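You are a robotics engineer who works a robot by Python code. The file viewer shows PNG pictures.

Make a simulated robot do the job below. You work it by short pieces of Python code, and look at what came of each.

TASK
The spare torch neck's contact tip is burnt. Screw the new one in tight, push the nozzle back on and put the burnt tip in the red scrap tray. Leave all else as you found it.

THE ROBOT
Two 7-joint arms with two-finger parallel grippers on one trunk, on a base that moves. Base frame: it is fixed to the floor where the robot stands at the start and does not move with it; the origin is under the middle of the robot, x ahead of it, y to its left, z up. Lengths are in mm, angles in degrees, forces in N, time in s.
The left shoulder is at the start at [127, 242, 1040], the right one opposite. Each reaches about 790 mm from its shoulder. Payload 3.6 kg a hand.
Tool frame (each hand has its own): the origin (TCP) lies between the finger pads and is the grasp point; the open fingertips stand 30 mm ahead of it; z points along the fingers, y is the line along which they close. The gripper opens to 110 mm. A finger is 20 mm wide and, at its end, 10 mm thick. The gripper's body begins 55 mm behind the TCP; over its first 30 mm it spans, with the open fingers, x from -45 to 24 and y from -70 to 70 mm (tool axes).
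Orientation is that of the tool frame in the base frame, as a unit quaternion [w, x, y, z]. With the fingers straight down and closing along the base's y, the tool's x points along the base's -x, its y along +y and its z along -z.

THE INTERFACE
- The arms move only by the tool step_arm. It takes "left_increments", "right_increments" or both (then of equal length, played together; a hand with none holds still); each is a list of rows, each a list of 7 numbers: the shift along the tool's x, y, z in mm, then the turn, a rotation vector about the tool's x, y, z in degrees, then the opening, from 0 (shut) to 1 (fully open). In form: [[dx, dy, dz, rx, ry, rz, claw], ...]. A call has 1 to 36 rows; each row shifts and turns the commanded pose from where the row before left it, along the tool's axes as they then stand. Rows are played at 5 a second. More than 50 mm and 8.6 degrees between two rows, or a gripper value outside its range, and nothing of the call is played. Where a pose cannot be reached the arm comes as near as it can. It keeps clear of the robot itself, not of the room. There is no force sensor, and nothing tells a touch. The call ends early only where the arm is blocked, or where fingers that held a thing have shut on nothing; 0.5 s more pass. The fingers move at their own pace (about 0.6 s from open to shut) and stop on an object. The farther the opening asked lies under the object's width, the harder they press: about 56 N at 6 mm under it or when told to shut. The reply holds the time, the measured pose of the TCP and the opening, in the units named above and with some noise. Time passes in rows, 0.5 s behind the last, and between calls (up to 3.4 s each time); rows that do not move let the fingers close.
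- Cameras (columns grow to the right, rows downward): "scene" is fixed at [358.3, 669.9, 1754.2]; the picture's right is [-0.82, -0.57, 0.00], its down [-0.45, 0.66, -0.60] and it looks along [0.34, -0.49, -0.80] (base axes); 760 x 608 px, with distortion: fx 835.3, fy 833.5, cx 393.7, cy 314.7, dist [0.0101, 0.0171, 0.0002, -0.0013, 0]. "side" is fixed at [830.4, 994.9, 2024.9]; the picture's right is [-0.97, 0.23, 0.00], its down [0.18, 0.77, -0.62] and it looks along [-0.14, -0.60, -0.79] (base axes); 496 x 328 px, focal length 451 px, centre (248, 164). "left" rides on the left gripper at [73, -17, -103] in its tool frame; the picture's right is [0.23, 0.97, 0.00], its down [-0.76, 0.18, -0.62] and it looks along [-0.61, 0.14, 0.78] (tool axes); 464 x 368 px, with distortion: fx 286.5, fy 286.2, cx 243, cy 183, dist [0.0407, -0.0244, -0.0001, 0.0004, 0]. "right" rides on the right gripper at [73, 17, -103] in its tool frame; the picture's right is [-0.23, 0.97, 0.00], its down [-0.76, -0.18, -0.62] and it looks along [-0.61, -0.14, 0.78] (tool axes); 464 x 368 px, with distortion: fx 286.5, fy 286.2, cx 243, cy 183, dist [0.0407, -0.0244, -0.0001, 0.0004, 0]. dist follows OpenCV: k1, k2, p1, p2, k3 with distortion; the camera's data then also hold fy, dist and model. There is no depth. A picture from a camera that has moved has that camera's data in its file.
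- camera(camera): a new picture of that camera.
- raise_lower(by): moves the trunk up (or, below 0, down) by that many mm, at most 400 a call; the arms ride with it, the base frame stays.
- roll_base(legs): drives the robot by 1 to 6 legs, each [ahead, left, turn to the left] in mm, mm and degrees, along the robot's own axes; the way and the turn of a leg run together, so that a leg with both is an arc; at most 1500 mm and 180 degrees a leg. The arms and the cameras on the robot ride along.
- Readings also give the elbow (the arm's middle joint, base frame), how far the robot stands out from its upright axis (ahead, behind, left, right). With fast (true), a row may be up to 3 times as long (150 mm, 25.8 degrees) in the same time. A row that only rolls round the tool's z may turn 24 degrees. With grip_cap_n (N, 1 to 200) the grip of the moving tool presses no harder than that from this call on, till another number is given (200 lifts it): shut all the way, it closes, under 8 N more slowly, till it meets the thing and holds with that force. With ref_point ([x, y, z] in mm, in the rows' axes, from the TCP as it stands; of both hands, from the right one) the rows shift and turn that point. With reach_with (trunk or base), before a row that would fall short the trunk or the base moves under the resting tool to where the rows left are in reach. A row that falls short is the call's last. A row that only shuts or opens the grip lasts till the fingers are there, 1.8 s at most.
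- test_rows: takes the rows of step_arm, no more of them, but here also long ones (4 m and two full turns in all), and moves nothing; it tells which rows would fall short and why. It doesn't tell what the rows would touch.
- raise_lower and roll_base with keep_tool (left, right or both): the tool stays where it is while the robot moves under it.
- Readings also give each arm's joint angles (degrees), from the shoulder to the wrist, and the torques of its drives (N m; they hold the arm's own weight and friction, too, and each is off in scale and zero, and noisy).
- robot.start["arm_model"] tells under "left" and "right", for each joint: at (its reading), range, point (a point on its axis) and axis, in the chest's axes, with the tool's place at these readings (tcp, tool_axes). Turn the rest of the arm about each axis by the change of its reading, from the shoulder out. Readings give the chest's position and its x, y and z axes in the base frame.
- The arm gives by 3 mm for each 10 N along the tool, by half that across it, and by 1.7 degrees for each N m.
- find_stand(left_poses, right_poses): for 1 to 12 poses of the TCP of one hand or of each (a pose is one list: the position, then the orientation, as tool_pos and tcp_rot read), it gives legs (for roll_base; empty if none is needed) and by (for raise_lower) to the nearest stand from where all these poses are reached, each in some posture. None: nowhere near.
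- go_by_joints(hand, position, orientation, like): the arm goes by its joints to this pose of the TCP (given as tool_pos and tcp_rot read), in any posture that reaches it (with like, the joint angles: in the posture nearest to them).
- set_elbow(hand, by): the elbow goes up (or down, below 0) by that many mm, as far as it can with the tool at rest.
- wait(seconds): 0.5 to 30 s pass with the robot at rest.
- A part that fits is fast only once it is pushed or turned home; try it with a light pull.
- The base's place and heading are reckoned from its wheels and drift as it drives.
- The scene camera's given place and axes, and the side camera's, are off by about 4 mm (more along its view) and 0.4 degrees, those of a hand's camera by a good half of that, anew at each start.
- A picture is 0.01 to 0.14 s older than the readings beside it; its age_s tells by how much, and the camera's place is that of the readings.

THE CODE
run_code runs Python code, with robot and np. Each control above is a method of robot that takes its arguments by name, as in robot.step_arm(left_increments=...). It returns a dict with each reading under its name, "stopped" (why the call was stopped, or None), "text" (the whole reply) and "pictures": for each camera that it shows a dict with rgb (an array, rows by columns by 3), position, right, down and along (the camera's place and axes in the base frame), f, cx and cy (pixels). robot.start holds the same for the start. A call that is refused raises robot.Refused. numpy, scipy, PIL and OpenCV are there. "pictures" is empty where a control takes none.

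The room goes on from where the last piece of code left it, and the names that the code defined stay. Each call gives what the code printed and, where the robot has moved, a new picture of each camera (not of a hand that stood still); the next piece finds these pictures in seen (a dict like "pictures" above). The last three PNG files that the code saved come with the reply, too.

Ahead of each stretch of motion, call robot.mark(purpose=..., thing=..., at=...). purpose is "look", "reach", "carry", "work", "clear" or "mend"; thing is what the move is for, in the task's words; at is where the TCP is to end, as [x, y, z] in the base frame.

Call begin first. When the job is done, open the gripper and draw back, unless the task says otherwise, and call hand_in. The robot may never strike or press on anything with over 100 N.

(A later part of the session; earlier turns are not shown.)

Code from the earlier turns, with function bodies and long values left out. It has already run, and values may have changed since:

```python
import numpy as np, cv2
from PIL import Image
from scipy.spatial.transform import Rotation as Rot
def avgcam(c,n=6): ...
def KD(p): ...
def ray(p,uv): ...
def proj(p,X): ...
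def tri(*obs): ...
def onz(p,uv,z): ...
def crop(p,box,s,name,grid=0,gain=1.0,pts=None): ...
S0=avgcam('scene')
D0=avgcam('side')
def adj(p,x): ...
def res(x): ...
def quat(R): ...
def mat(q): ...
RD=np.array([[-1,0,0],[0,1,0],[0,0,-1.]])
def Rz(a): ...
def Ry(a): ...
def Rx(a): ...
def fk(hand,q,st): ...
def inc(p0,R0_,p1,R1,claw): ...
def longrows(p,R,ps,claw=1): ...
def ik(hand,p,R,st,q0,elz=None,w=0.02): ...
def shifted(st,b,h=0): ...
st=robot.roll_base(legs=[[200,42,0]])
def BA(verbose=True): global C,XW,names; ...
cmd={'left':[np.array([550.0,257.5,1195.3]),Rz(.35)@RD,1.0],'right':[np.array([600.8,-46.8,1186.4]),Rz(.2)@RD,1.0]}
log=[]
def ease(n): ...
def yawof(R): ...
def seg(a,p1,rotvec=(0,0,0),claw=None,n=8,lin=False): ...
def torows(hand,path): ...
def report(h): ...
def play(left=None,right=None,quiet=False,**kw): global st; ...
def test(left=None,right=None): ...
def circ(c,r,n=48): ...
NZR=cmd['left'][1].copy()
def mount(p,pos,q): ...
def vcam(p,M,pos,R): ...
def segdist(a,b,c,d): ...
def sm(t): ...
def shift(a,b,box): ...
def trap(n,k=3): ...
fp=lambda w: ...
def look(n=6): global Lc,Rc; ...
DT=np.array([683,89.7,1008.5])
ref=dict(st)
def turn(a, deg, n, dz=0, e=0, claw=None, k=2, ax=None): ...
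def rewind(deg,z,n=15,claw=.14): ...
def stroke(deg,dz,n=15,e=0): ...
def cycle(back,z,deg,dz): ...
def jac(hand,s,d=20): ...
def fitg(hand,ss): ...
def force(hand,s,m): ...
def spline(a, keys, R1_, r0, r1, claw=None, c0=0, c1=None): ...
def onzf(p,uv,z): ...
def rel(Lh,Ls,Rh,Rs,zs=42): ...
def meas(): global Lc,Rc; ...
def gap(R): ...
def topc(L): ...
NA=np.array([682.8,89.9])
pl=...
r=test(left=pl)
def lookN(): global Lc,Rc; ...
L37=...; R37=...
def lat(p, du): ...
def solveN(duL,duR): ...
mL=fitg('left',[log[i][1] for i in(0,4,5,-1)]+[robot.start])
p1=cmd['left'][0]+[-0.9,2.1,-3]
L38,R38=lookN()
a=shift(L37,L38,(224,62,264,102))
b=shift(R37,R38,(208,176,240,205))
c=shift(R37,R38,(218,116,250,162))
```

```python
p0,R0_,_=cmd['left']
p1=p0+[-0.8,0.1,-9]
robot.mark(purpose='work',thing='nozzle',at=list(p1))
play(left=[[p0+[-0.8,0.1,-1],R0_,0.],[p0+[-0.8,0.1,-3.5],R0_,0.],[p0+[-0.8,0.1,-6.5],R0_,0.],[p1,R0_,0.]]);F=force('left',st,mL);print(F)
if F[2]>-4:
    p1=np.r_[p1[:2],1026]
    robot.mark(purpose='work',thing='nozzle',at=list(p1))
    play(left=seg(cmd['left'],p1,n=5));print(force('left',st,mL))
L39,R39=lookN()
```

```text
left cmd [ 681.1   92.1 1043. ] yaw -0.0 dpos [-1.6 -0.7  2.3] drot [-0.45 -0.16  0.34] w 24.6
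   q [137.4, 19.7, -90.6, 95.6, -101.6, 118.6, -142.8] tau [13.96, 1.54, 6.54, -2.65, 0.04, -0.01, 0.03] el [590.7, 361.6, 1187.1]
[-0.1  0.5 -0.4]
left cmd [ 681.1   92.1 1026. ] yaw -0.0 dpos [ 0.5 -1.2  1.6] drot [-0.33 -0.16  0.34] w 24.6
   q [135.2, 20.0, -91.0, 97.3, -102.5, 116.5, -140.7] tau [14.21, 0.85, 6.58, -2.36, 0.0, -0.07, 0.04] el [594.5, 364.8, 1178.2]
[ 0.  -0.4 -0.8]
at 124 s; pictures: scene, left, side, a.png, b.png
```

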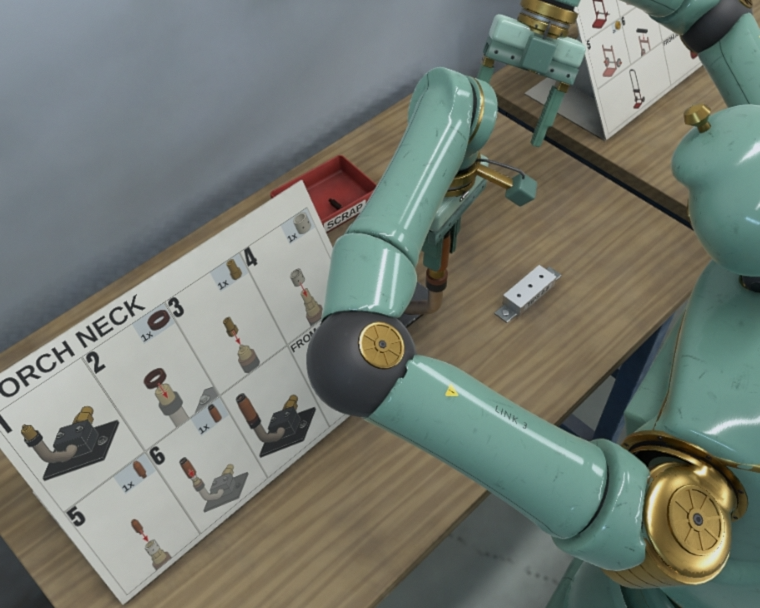

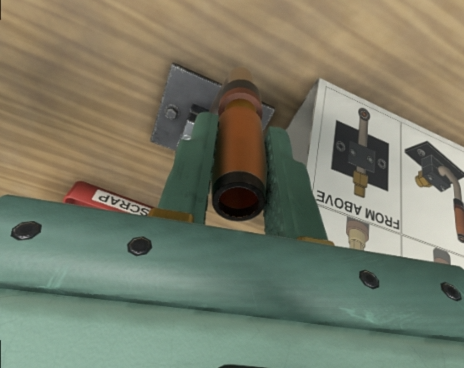

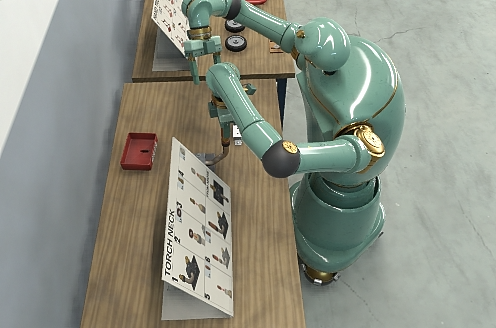

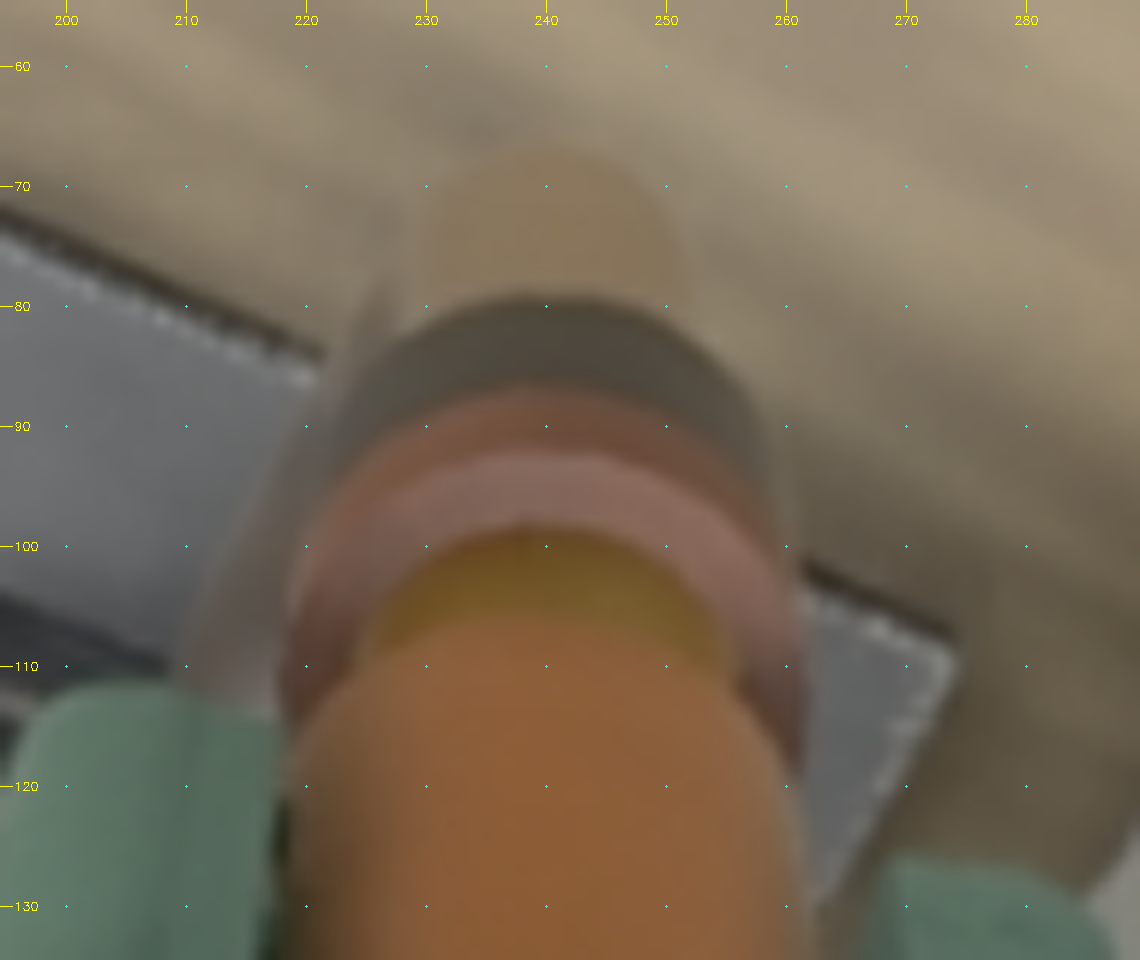

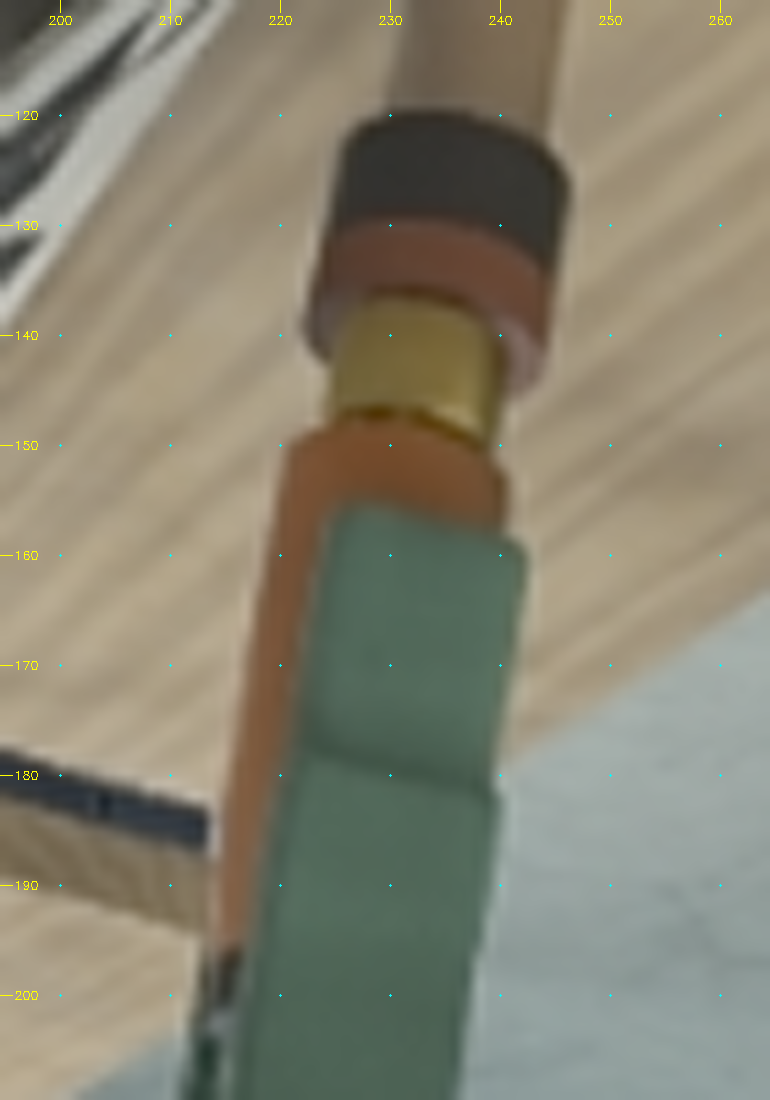

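```python
p0,R0_,_=cmd['left']
a=[p0+[-0.6,0,-0.5],R0_,0.]
p1=np.r_[a[0][:2],1007.5]
robot.mark(purpose='work',thing='nozzle',at=list(p1))
play(left=[a]+seg(a,p1,n=7));print(force('left',st,mL))
L40,R40=lookN();crop(L40,(150,50,330,240),5,'a.png',10,1.3)
```

```text
left cmd [ 680.5   92.1 1007.5] yaw -0.0 dpos [-0.3 -0.6  4.3] drot [-0.45 -0.5   0.34] w 24.6
   q [133.6, 20.6, -91.2, 99.3, -103.4, 114.7, -138.6] tau [9.64, -0.32, 3.48, -0.33, 0.69, 0.27, 0.01] el [600.7, 366.5, 1169.6]
[ -2.7  -0.4 -12.8]
at 126 s; pictures: scene, left, side, b.png, a.png
```

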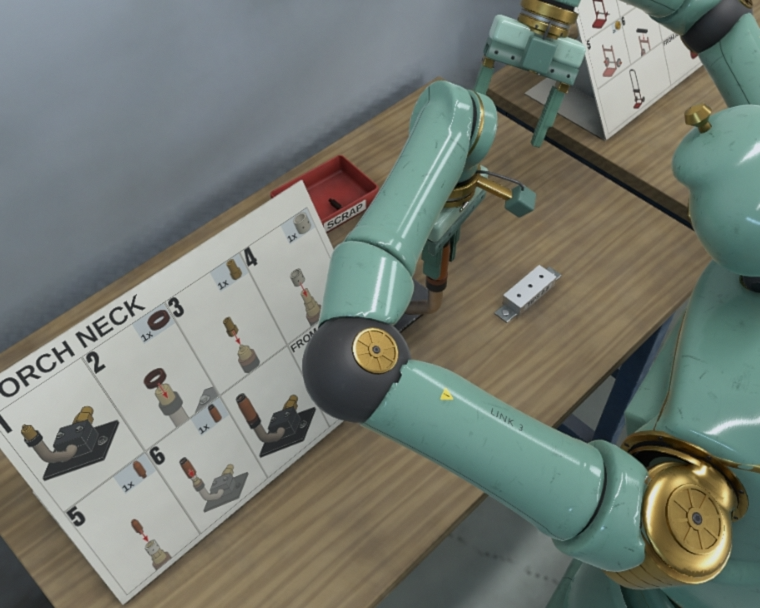

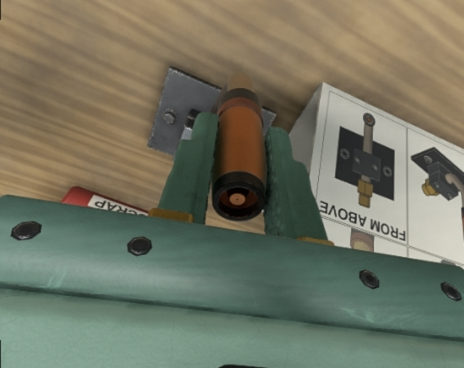

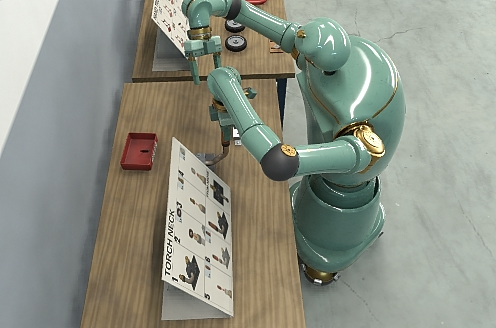

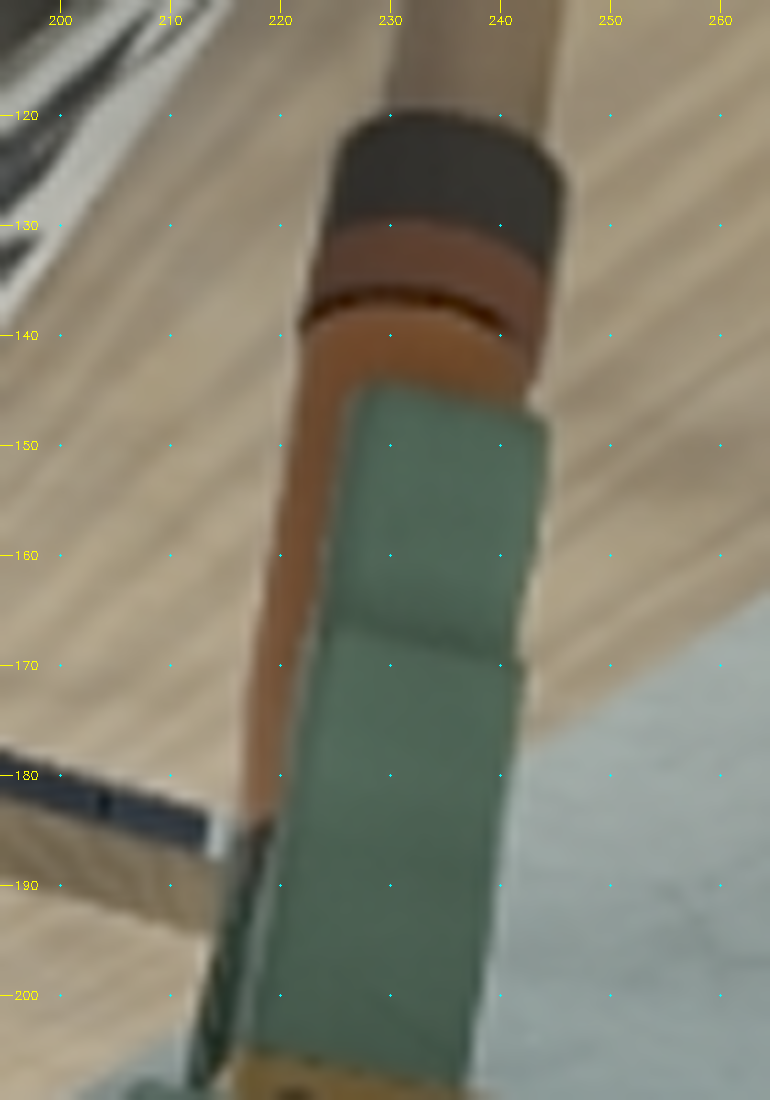

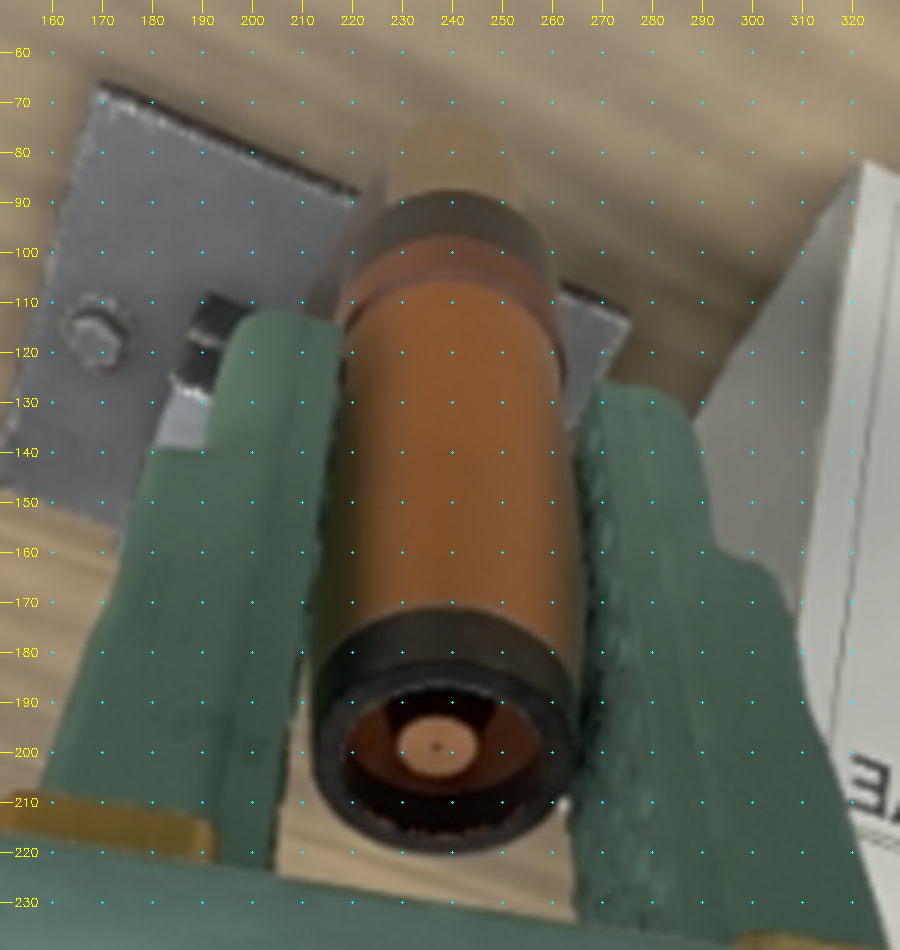

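```python
p0,R0_,_=cmd['left']
p1=p0+[0.2,0,-5.5]
robot.mark(purpose='work',thing='nozzle',at=list(p1))
play(left=seg(cmd['left'],p1,n=4));print(force('left',st,mL))
L41,R41=lookN();crop(L41,(150,50,330,240),5,'a.png',10,1.3)
```

```text
left cmd [ 680.7   92.1 1002. ] yaw -0.0 dpos [ 0.  -0.5  9.9] drot [-0.56 -0.62  0.34] w 24.6
   q [133.3, 20.7, -91.2, 99.5, -103.5, 114.4, -138.3] tau [6.25, -1.57, 1.02, 1.17, 0.8, 0.28, 0.08] el [598.8, 371.2, 1169.1]
[ -3.2  -1.2 -22.3]
at 127 s; pictures: scene, side, b.png, a.png
```

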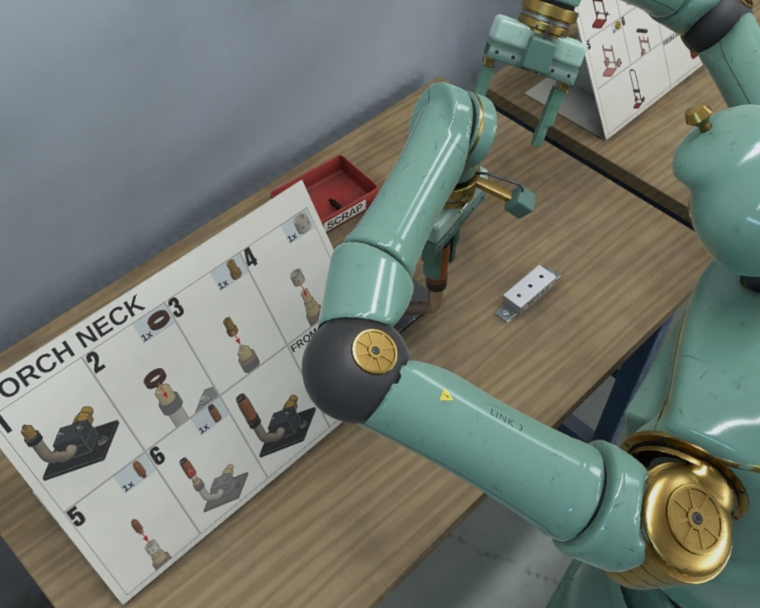

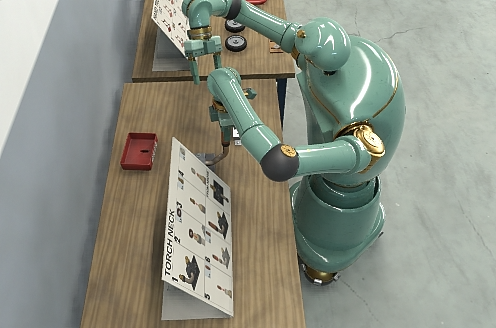

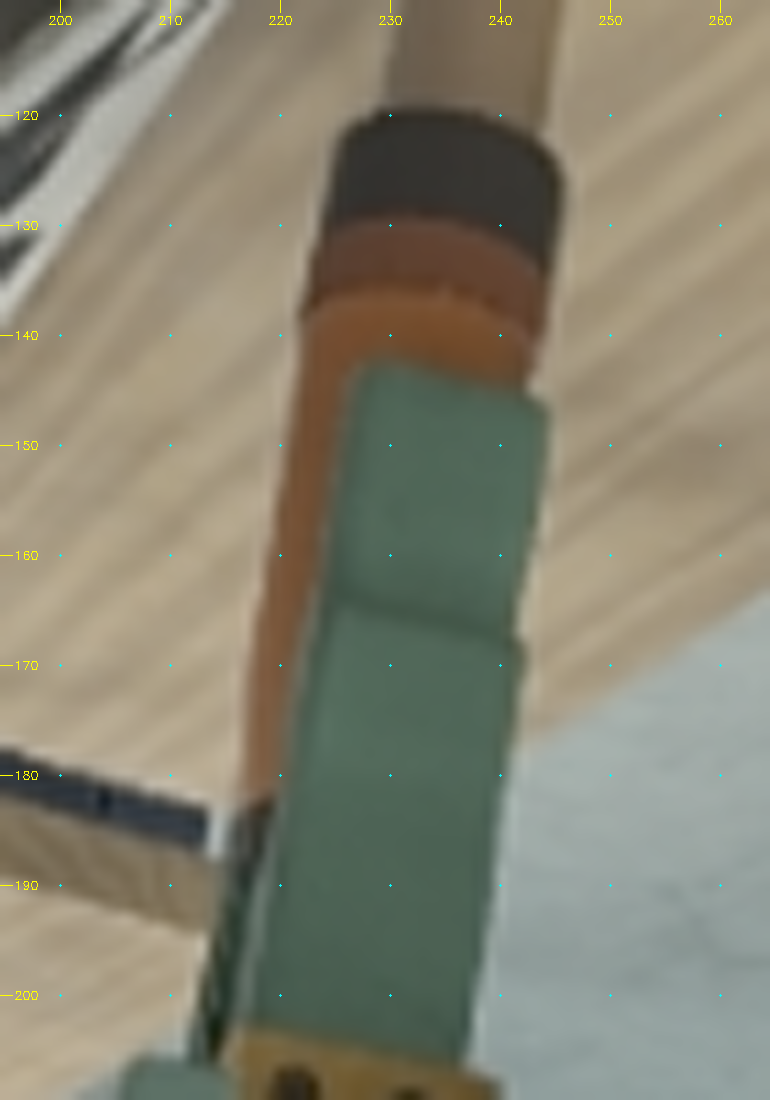

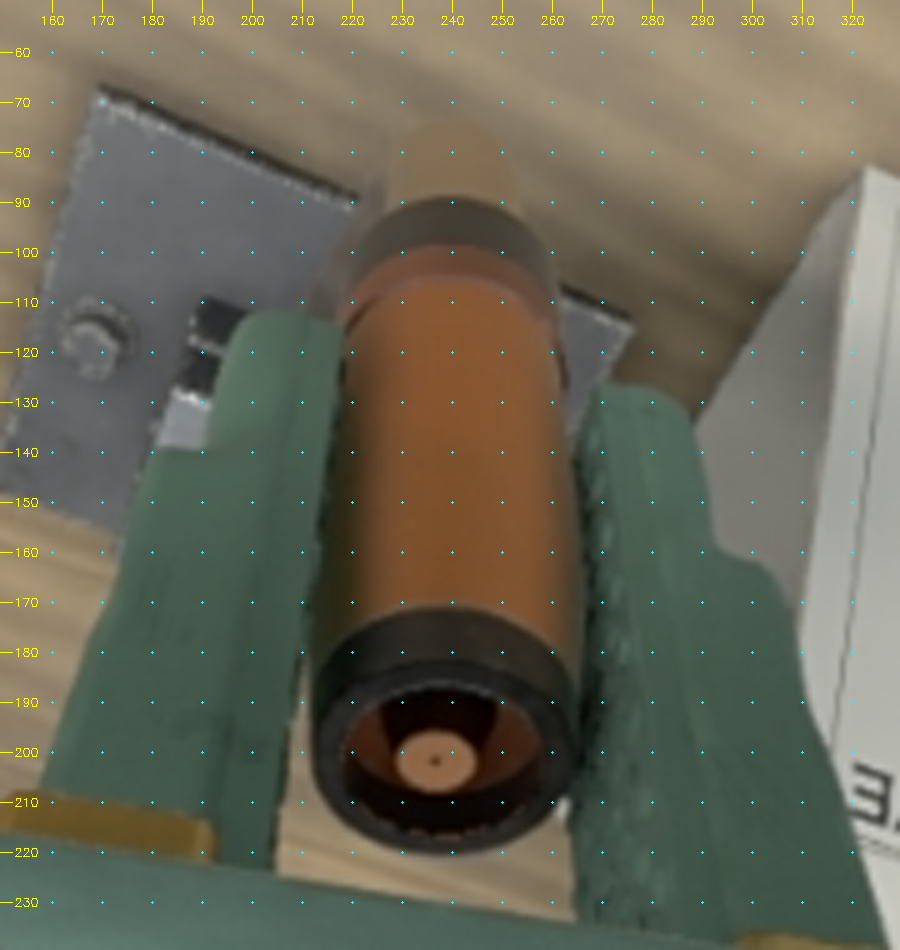

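```python
p0,R0_,_=cmd['left']
p1=p0+[0.2,0,-3]
robot.mark(purpose='work',thing='nozzle',at=list(p1))
play(left=seg(cmd['left'],p1,n=2));print(force('left',st,mL))
L42,R42=lookN()
print(shift(L41,L42,(224,80,256,101)),shift(L41,L42,(229,194,245,208)))
p2=np.r_[p1[:2]+[0.3,0],1013.0]
robot.mark(purpose='work',thing='nozzle',at=list(p2))
play(left=seg(cmd['left'],p2,n=6));print(force('left',st,mL))
L43,R43=lookN();crop(L43,(150,50,330,240),5,'a.png',10,1.3)
print(shift(L42,L43,(224,80,256,101)),shift(L42,L43,(229,194,245,208)))
```

```text
left cmd [680.9  92.1 999. ] yaw -0.0 dpos [-0.3 -0.5 12.8] drot [-0.56 -0.62  0.46] w 24.6
   q [133.3, 20.6, -91.2, 99.5, -103.6, 114.3, -138.2] tau [4.54, -1.91, -0.44, 1.29, 1.0, 0.24, -0.05] el [598.8, 371.2, 1169.1]
[ -3.4  -1.6 -26.9]
(array([ 0.1 , -0.02], dtype=float32), 0.997) (array([-0.03,  0.6 ], dtype=float32), 0.997)
left cmd [ 681.2   92.1 1013. ] yaw -0.0 dpos [ 0.  -0.6 -1.1] drot [-0.33 -0.04  0.34] w 24.6
   q [133.6, 20.5, -91.3, 99.1, -103.1, 114.7, -138.8] tau [17.14, 1.04, 8.21, -2.93, 0.39, 0.43, -0.04] el [596.9, 367.6, 1172.6]
[-2.2  1.   6.6]
(array([-0.32,  0.43], dtype=float32), 0.956) (array([ 0.81, -1.4 ], dtype=float32), 0.983)
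at 128 s; pictures: scene, side, b.png, a.png
```

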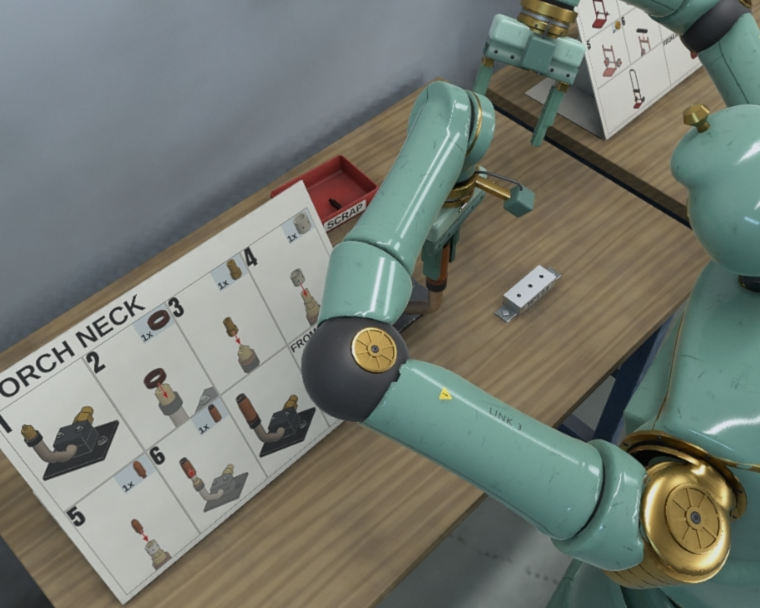

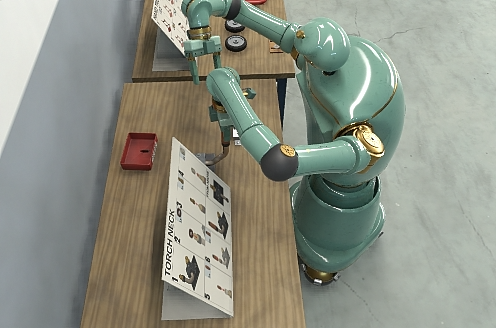

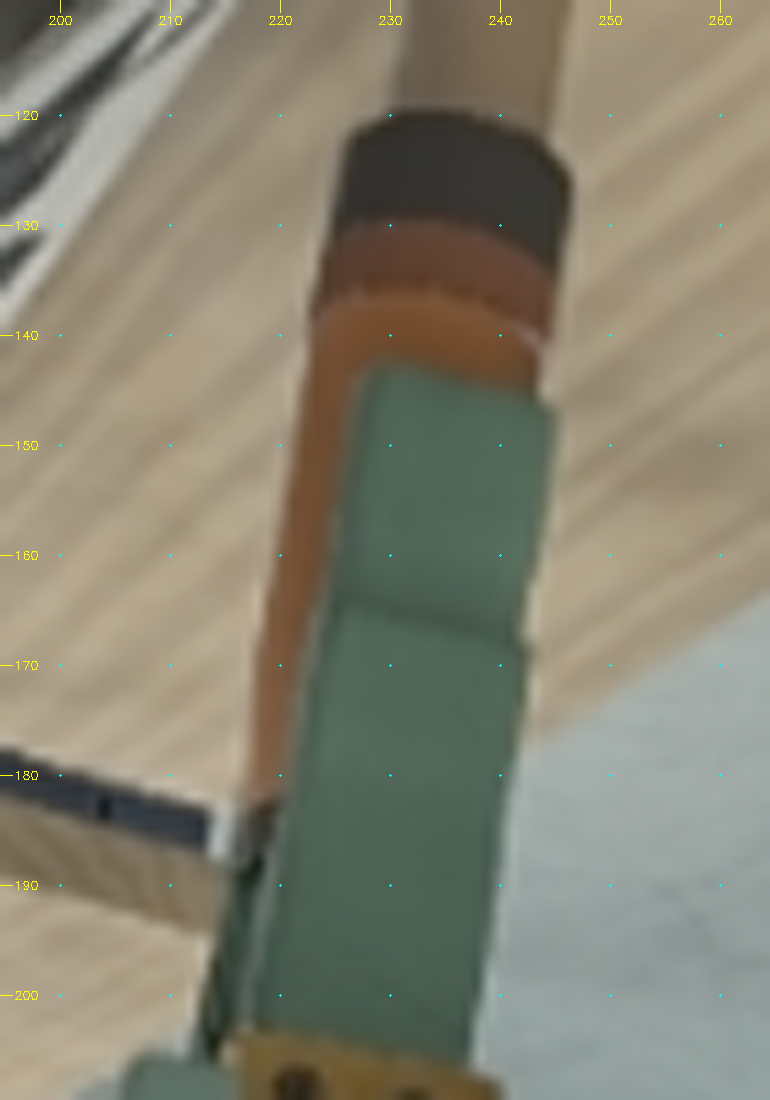

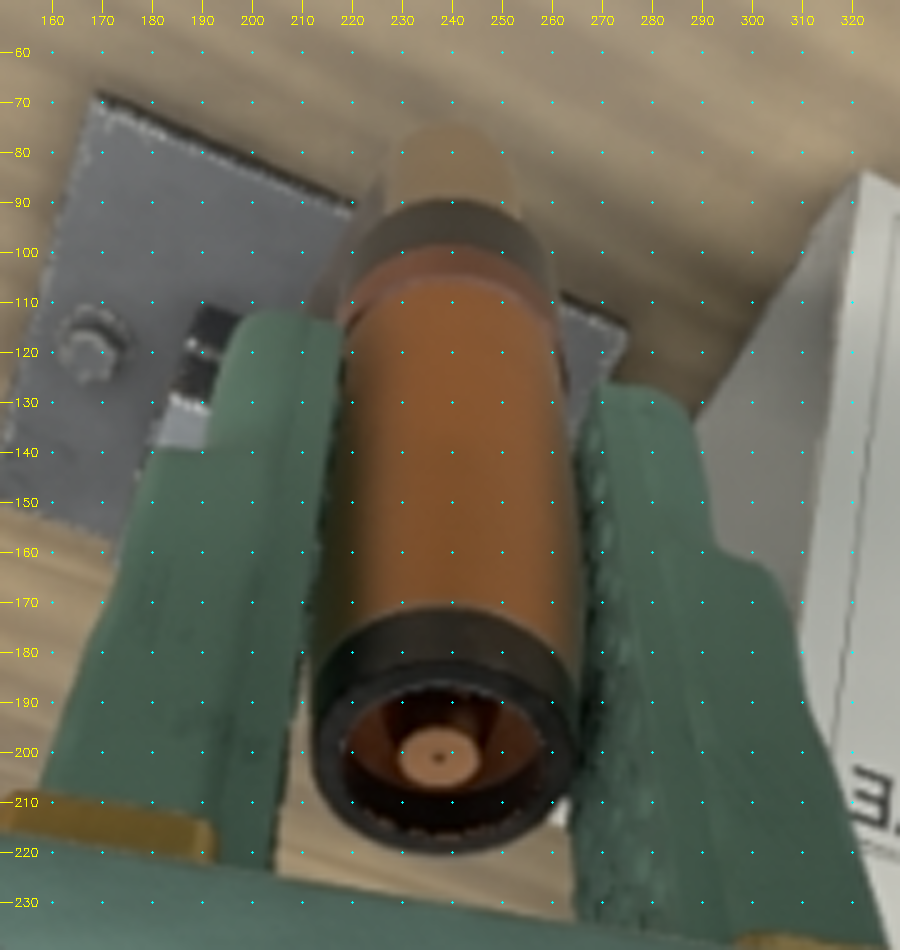

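```python
p0,R0_,_=cmd['left']
a=[p0+[0,0,-2],R0_,.45]
go=[a,a]+spline(a,[(5,p0+[0,0,66]),(7,[680,112,1098]),(10,[668,200,1085]),(14,[655,260,1045])],Rx(-32)@R0_,6,14,.7,4,12)
print(np.abs(np.array(torows('left',go))).max(0))
r=test(left=go);print(r)
if 'every' in r:
    robot.mark(purpose='clear',thing='nozzle',at=list(go[-1][0]))
    play(left=go)
    S9=avgcam('scene',8);L44=avgcam('left',6);R44=avgcam('right',6);D9=avgcam('side',6)
    print('nozzle top',shift(S0,S9,(425,228,453,256)),'ring',shift(S0,S9,(422,266,452,296)),'holder',shift(S0,S9,(490,292,526,326)),'tray',shift(S0,S9,(330,148,384,196)),'sheet',shift(D0,D9,(160,135,200,290)))
    A=np.hstack([S0['f32'][220:320,405:470],S9['f32'][220:320,405:470]]);Image.fromarray(cv2.resize((255*(A/255)**.75).astype(np.uint8),None,fx=9,fy=9,interpolation=cv2.INTER_CUBIC)).save('a.png')
    crop(L44,(20,20,200,140),6,'b.png',0,1.3);crop(S9,(260,140,400,250),6,'c.png',0,1.3)
```

```text
[ 4.76643875 34.980517   17.73622505  5.87491947  0.00006577  0.03076117  0.7       ]
every row is in reach
left cmd [ 655.  260. 1045.] yaw 0.2 dpos [-0.8 -0.7 -0.5] drot [-0.13 -0.38  0.14] w 76.1
   q [124.9, 65.2, -78.0, 114.8, -85.0, 102.4, -155.2] tau [10.97, -2.87, 5.92, -1.85, 0.21, -0.12, 0.04] el [474.5, 558.1, 1093.0]
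nozzle top (array([0.35, 0.61], dtype=float32), 0.893) ring (array([ 0.03, -0.01], dtype=float32), 0.997) holder (array([ 0.03, -0.  ], dtype=float32), 0.999) tray (array([0.04, 0.  ], dtype=float32), 0.999) sheet (array([-0.02,  0.03], dtype=float32), 0.996)
at 132 s; pictures: scene, left, side, a.png, b.png, c.png
```

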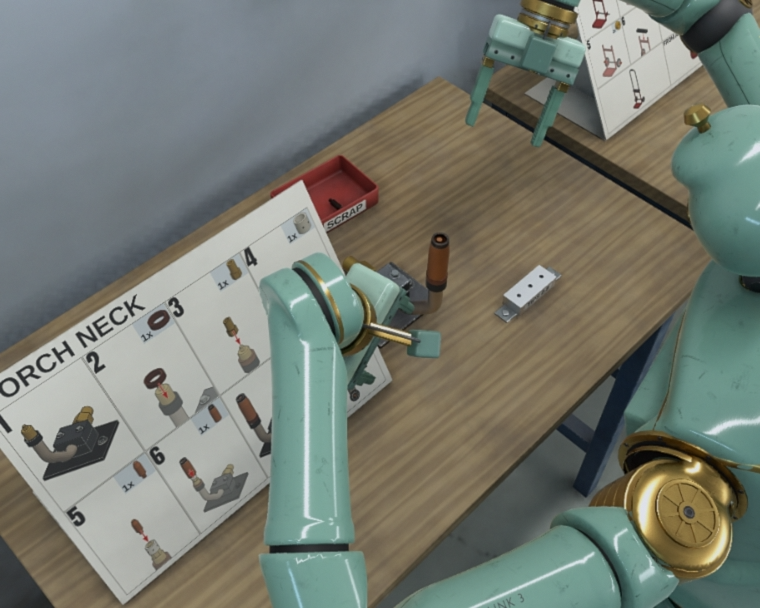

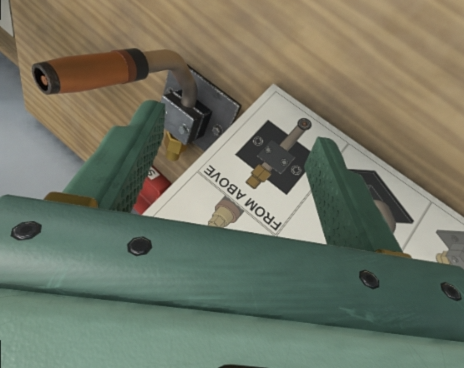

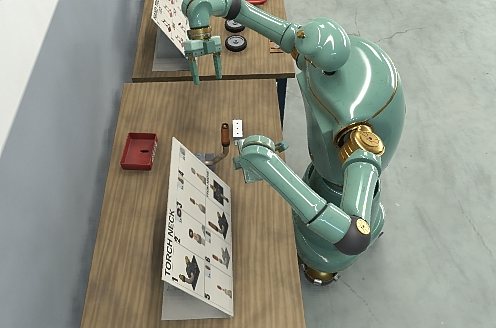

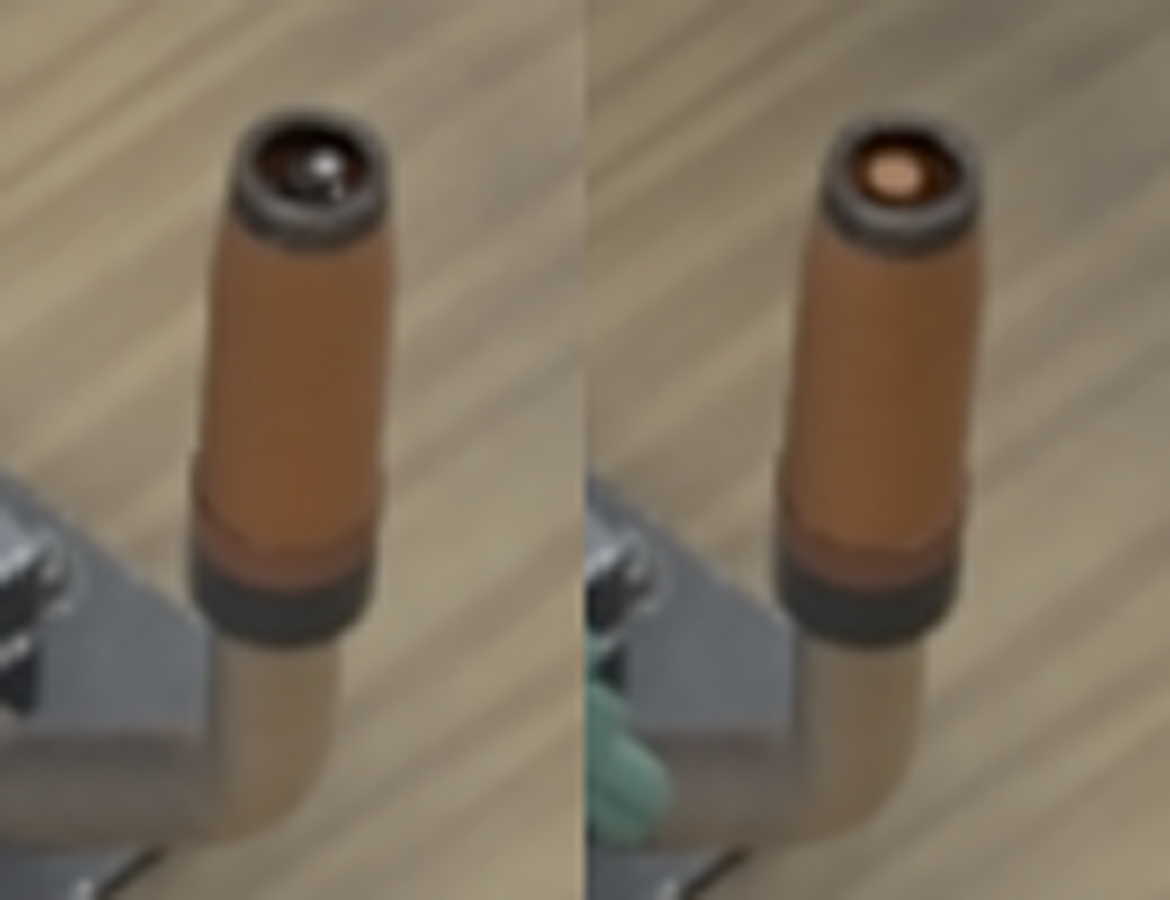

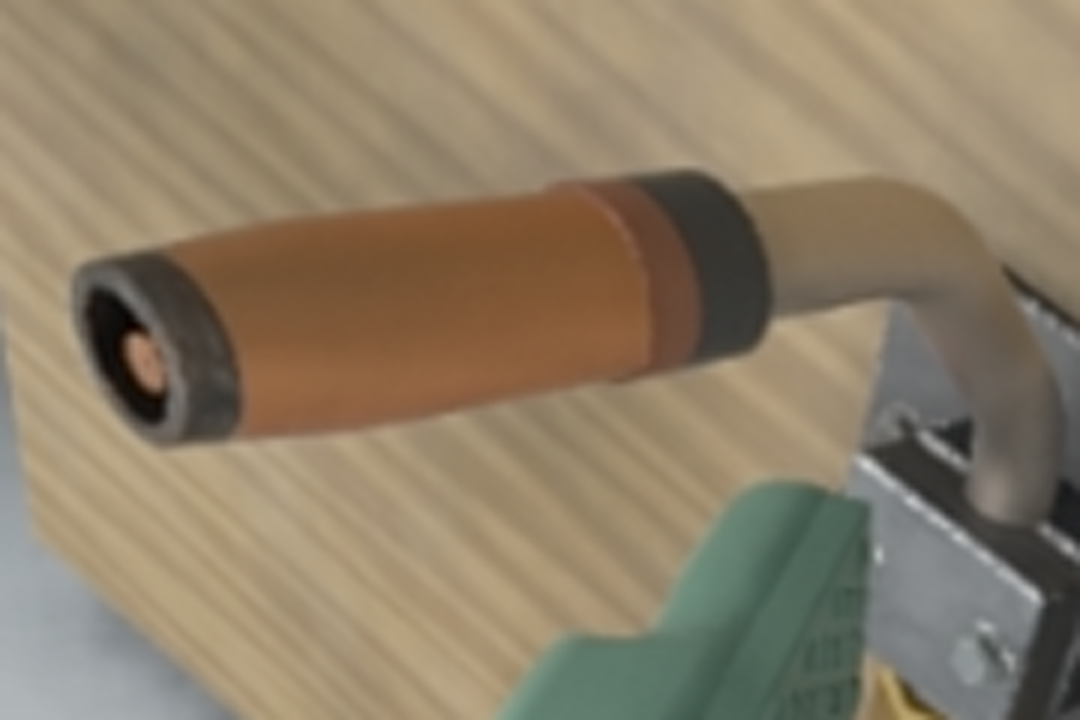

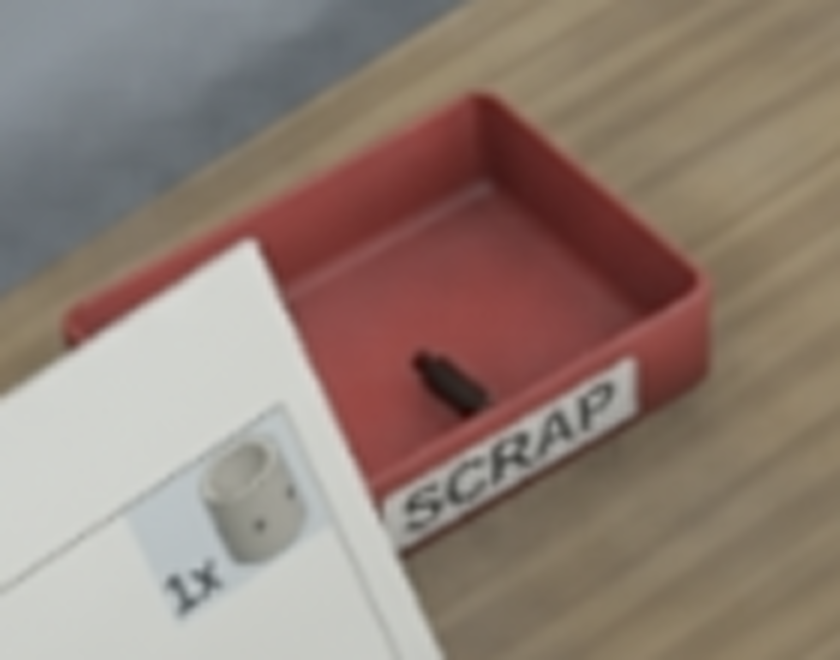

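Request:
hand_in()

```text
Handed in.
```

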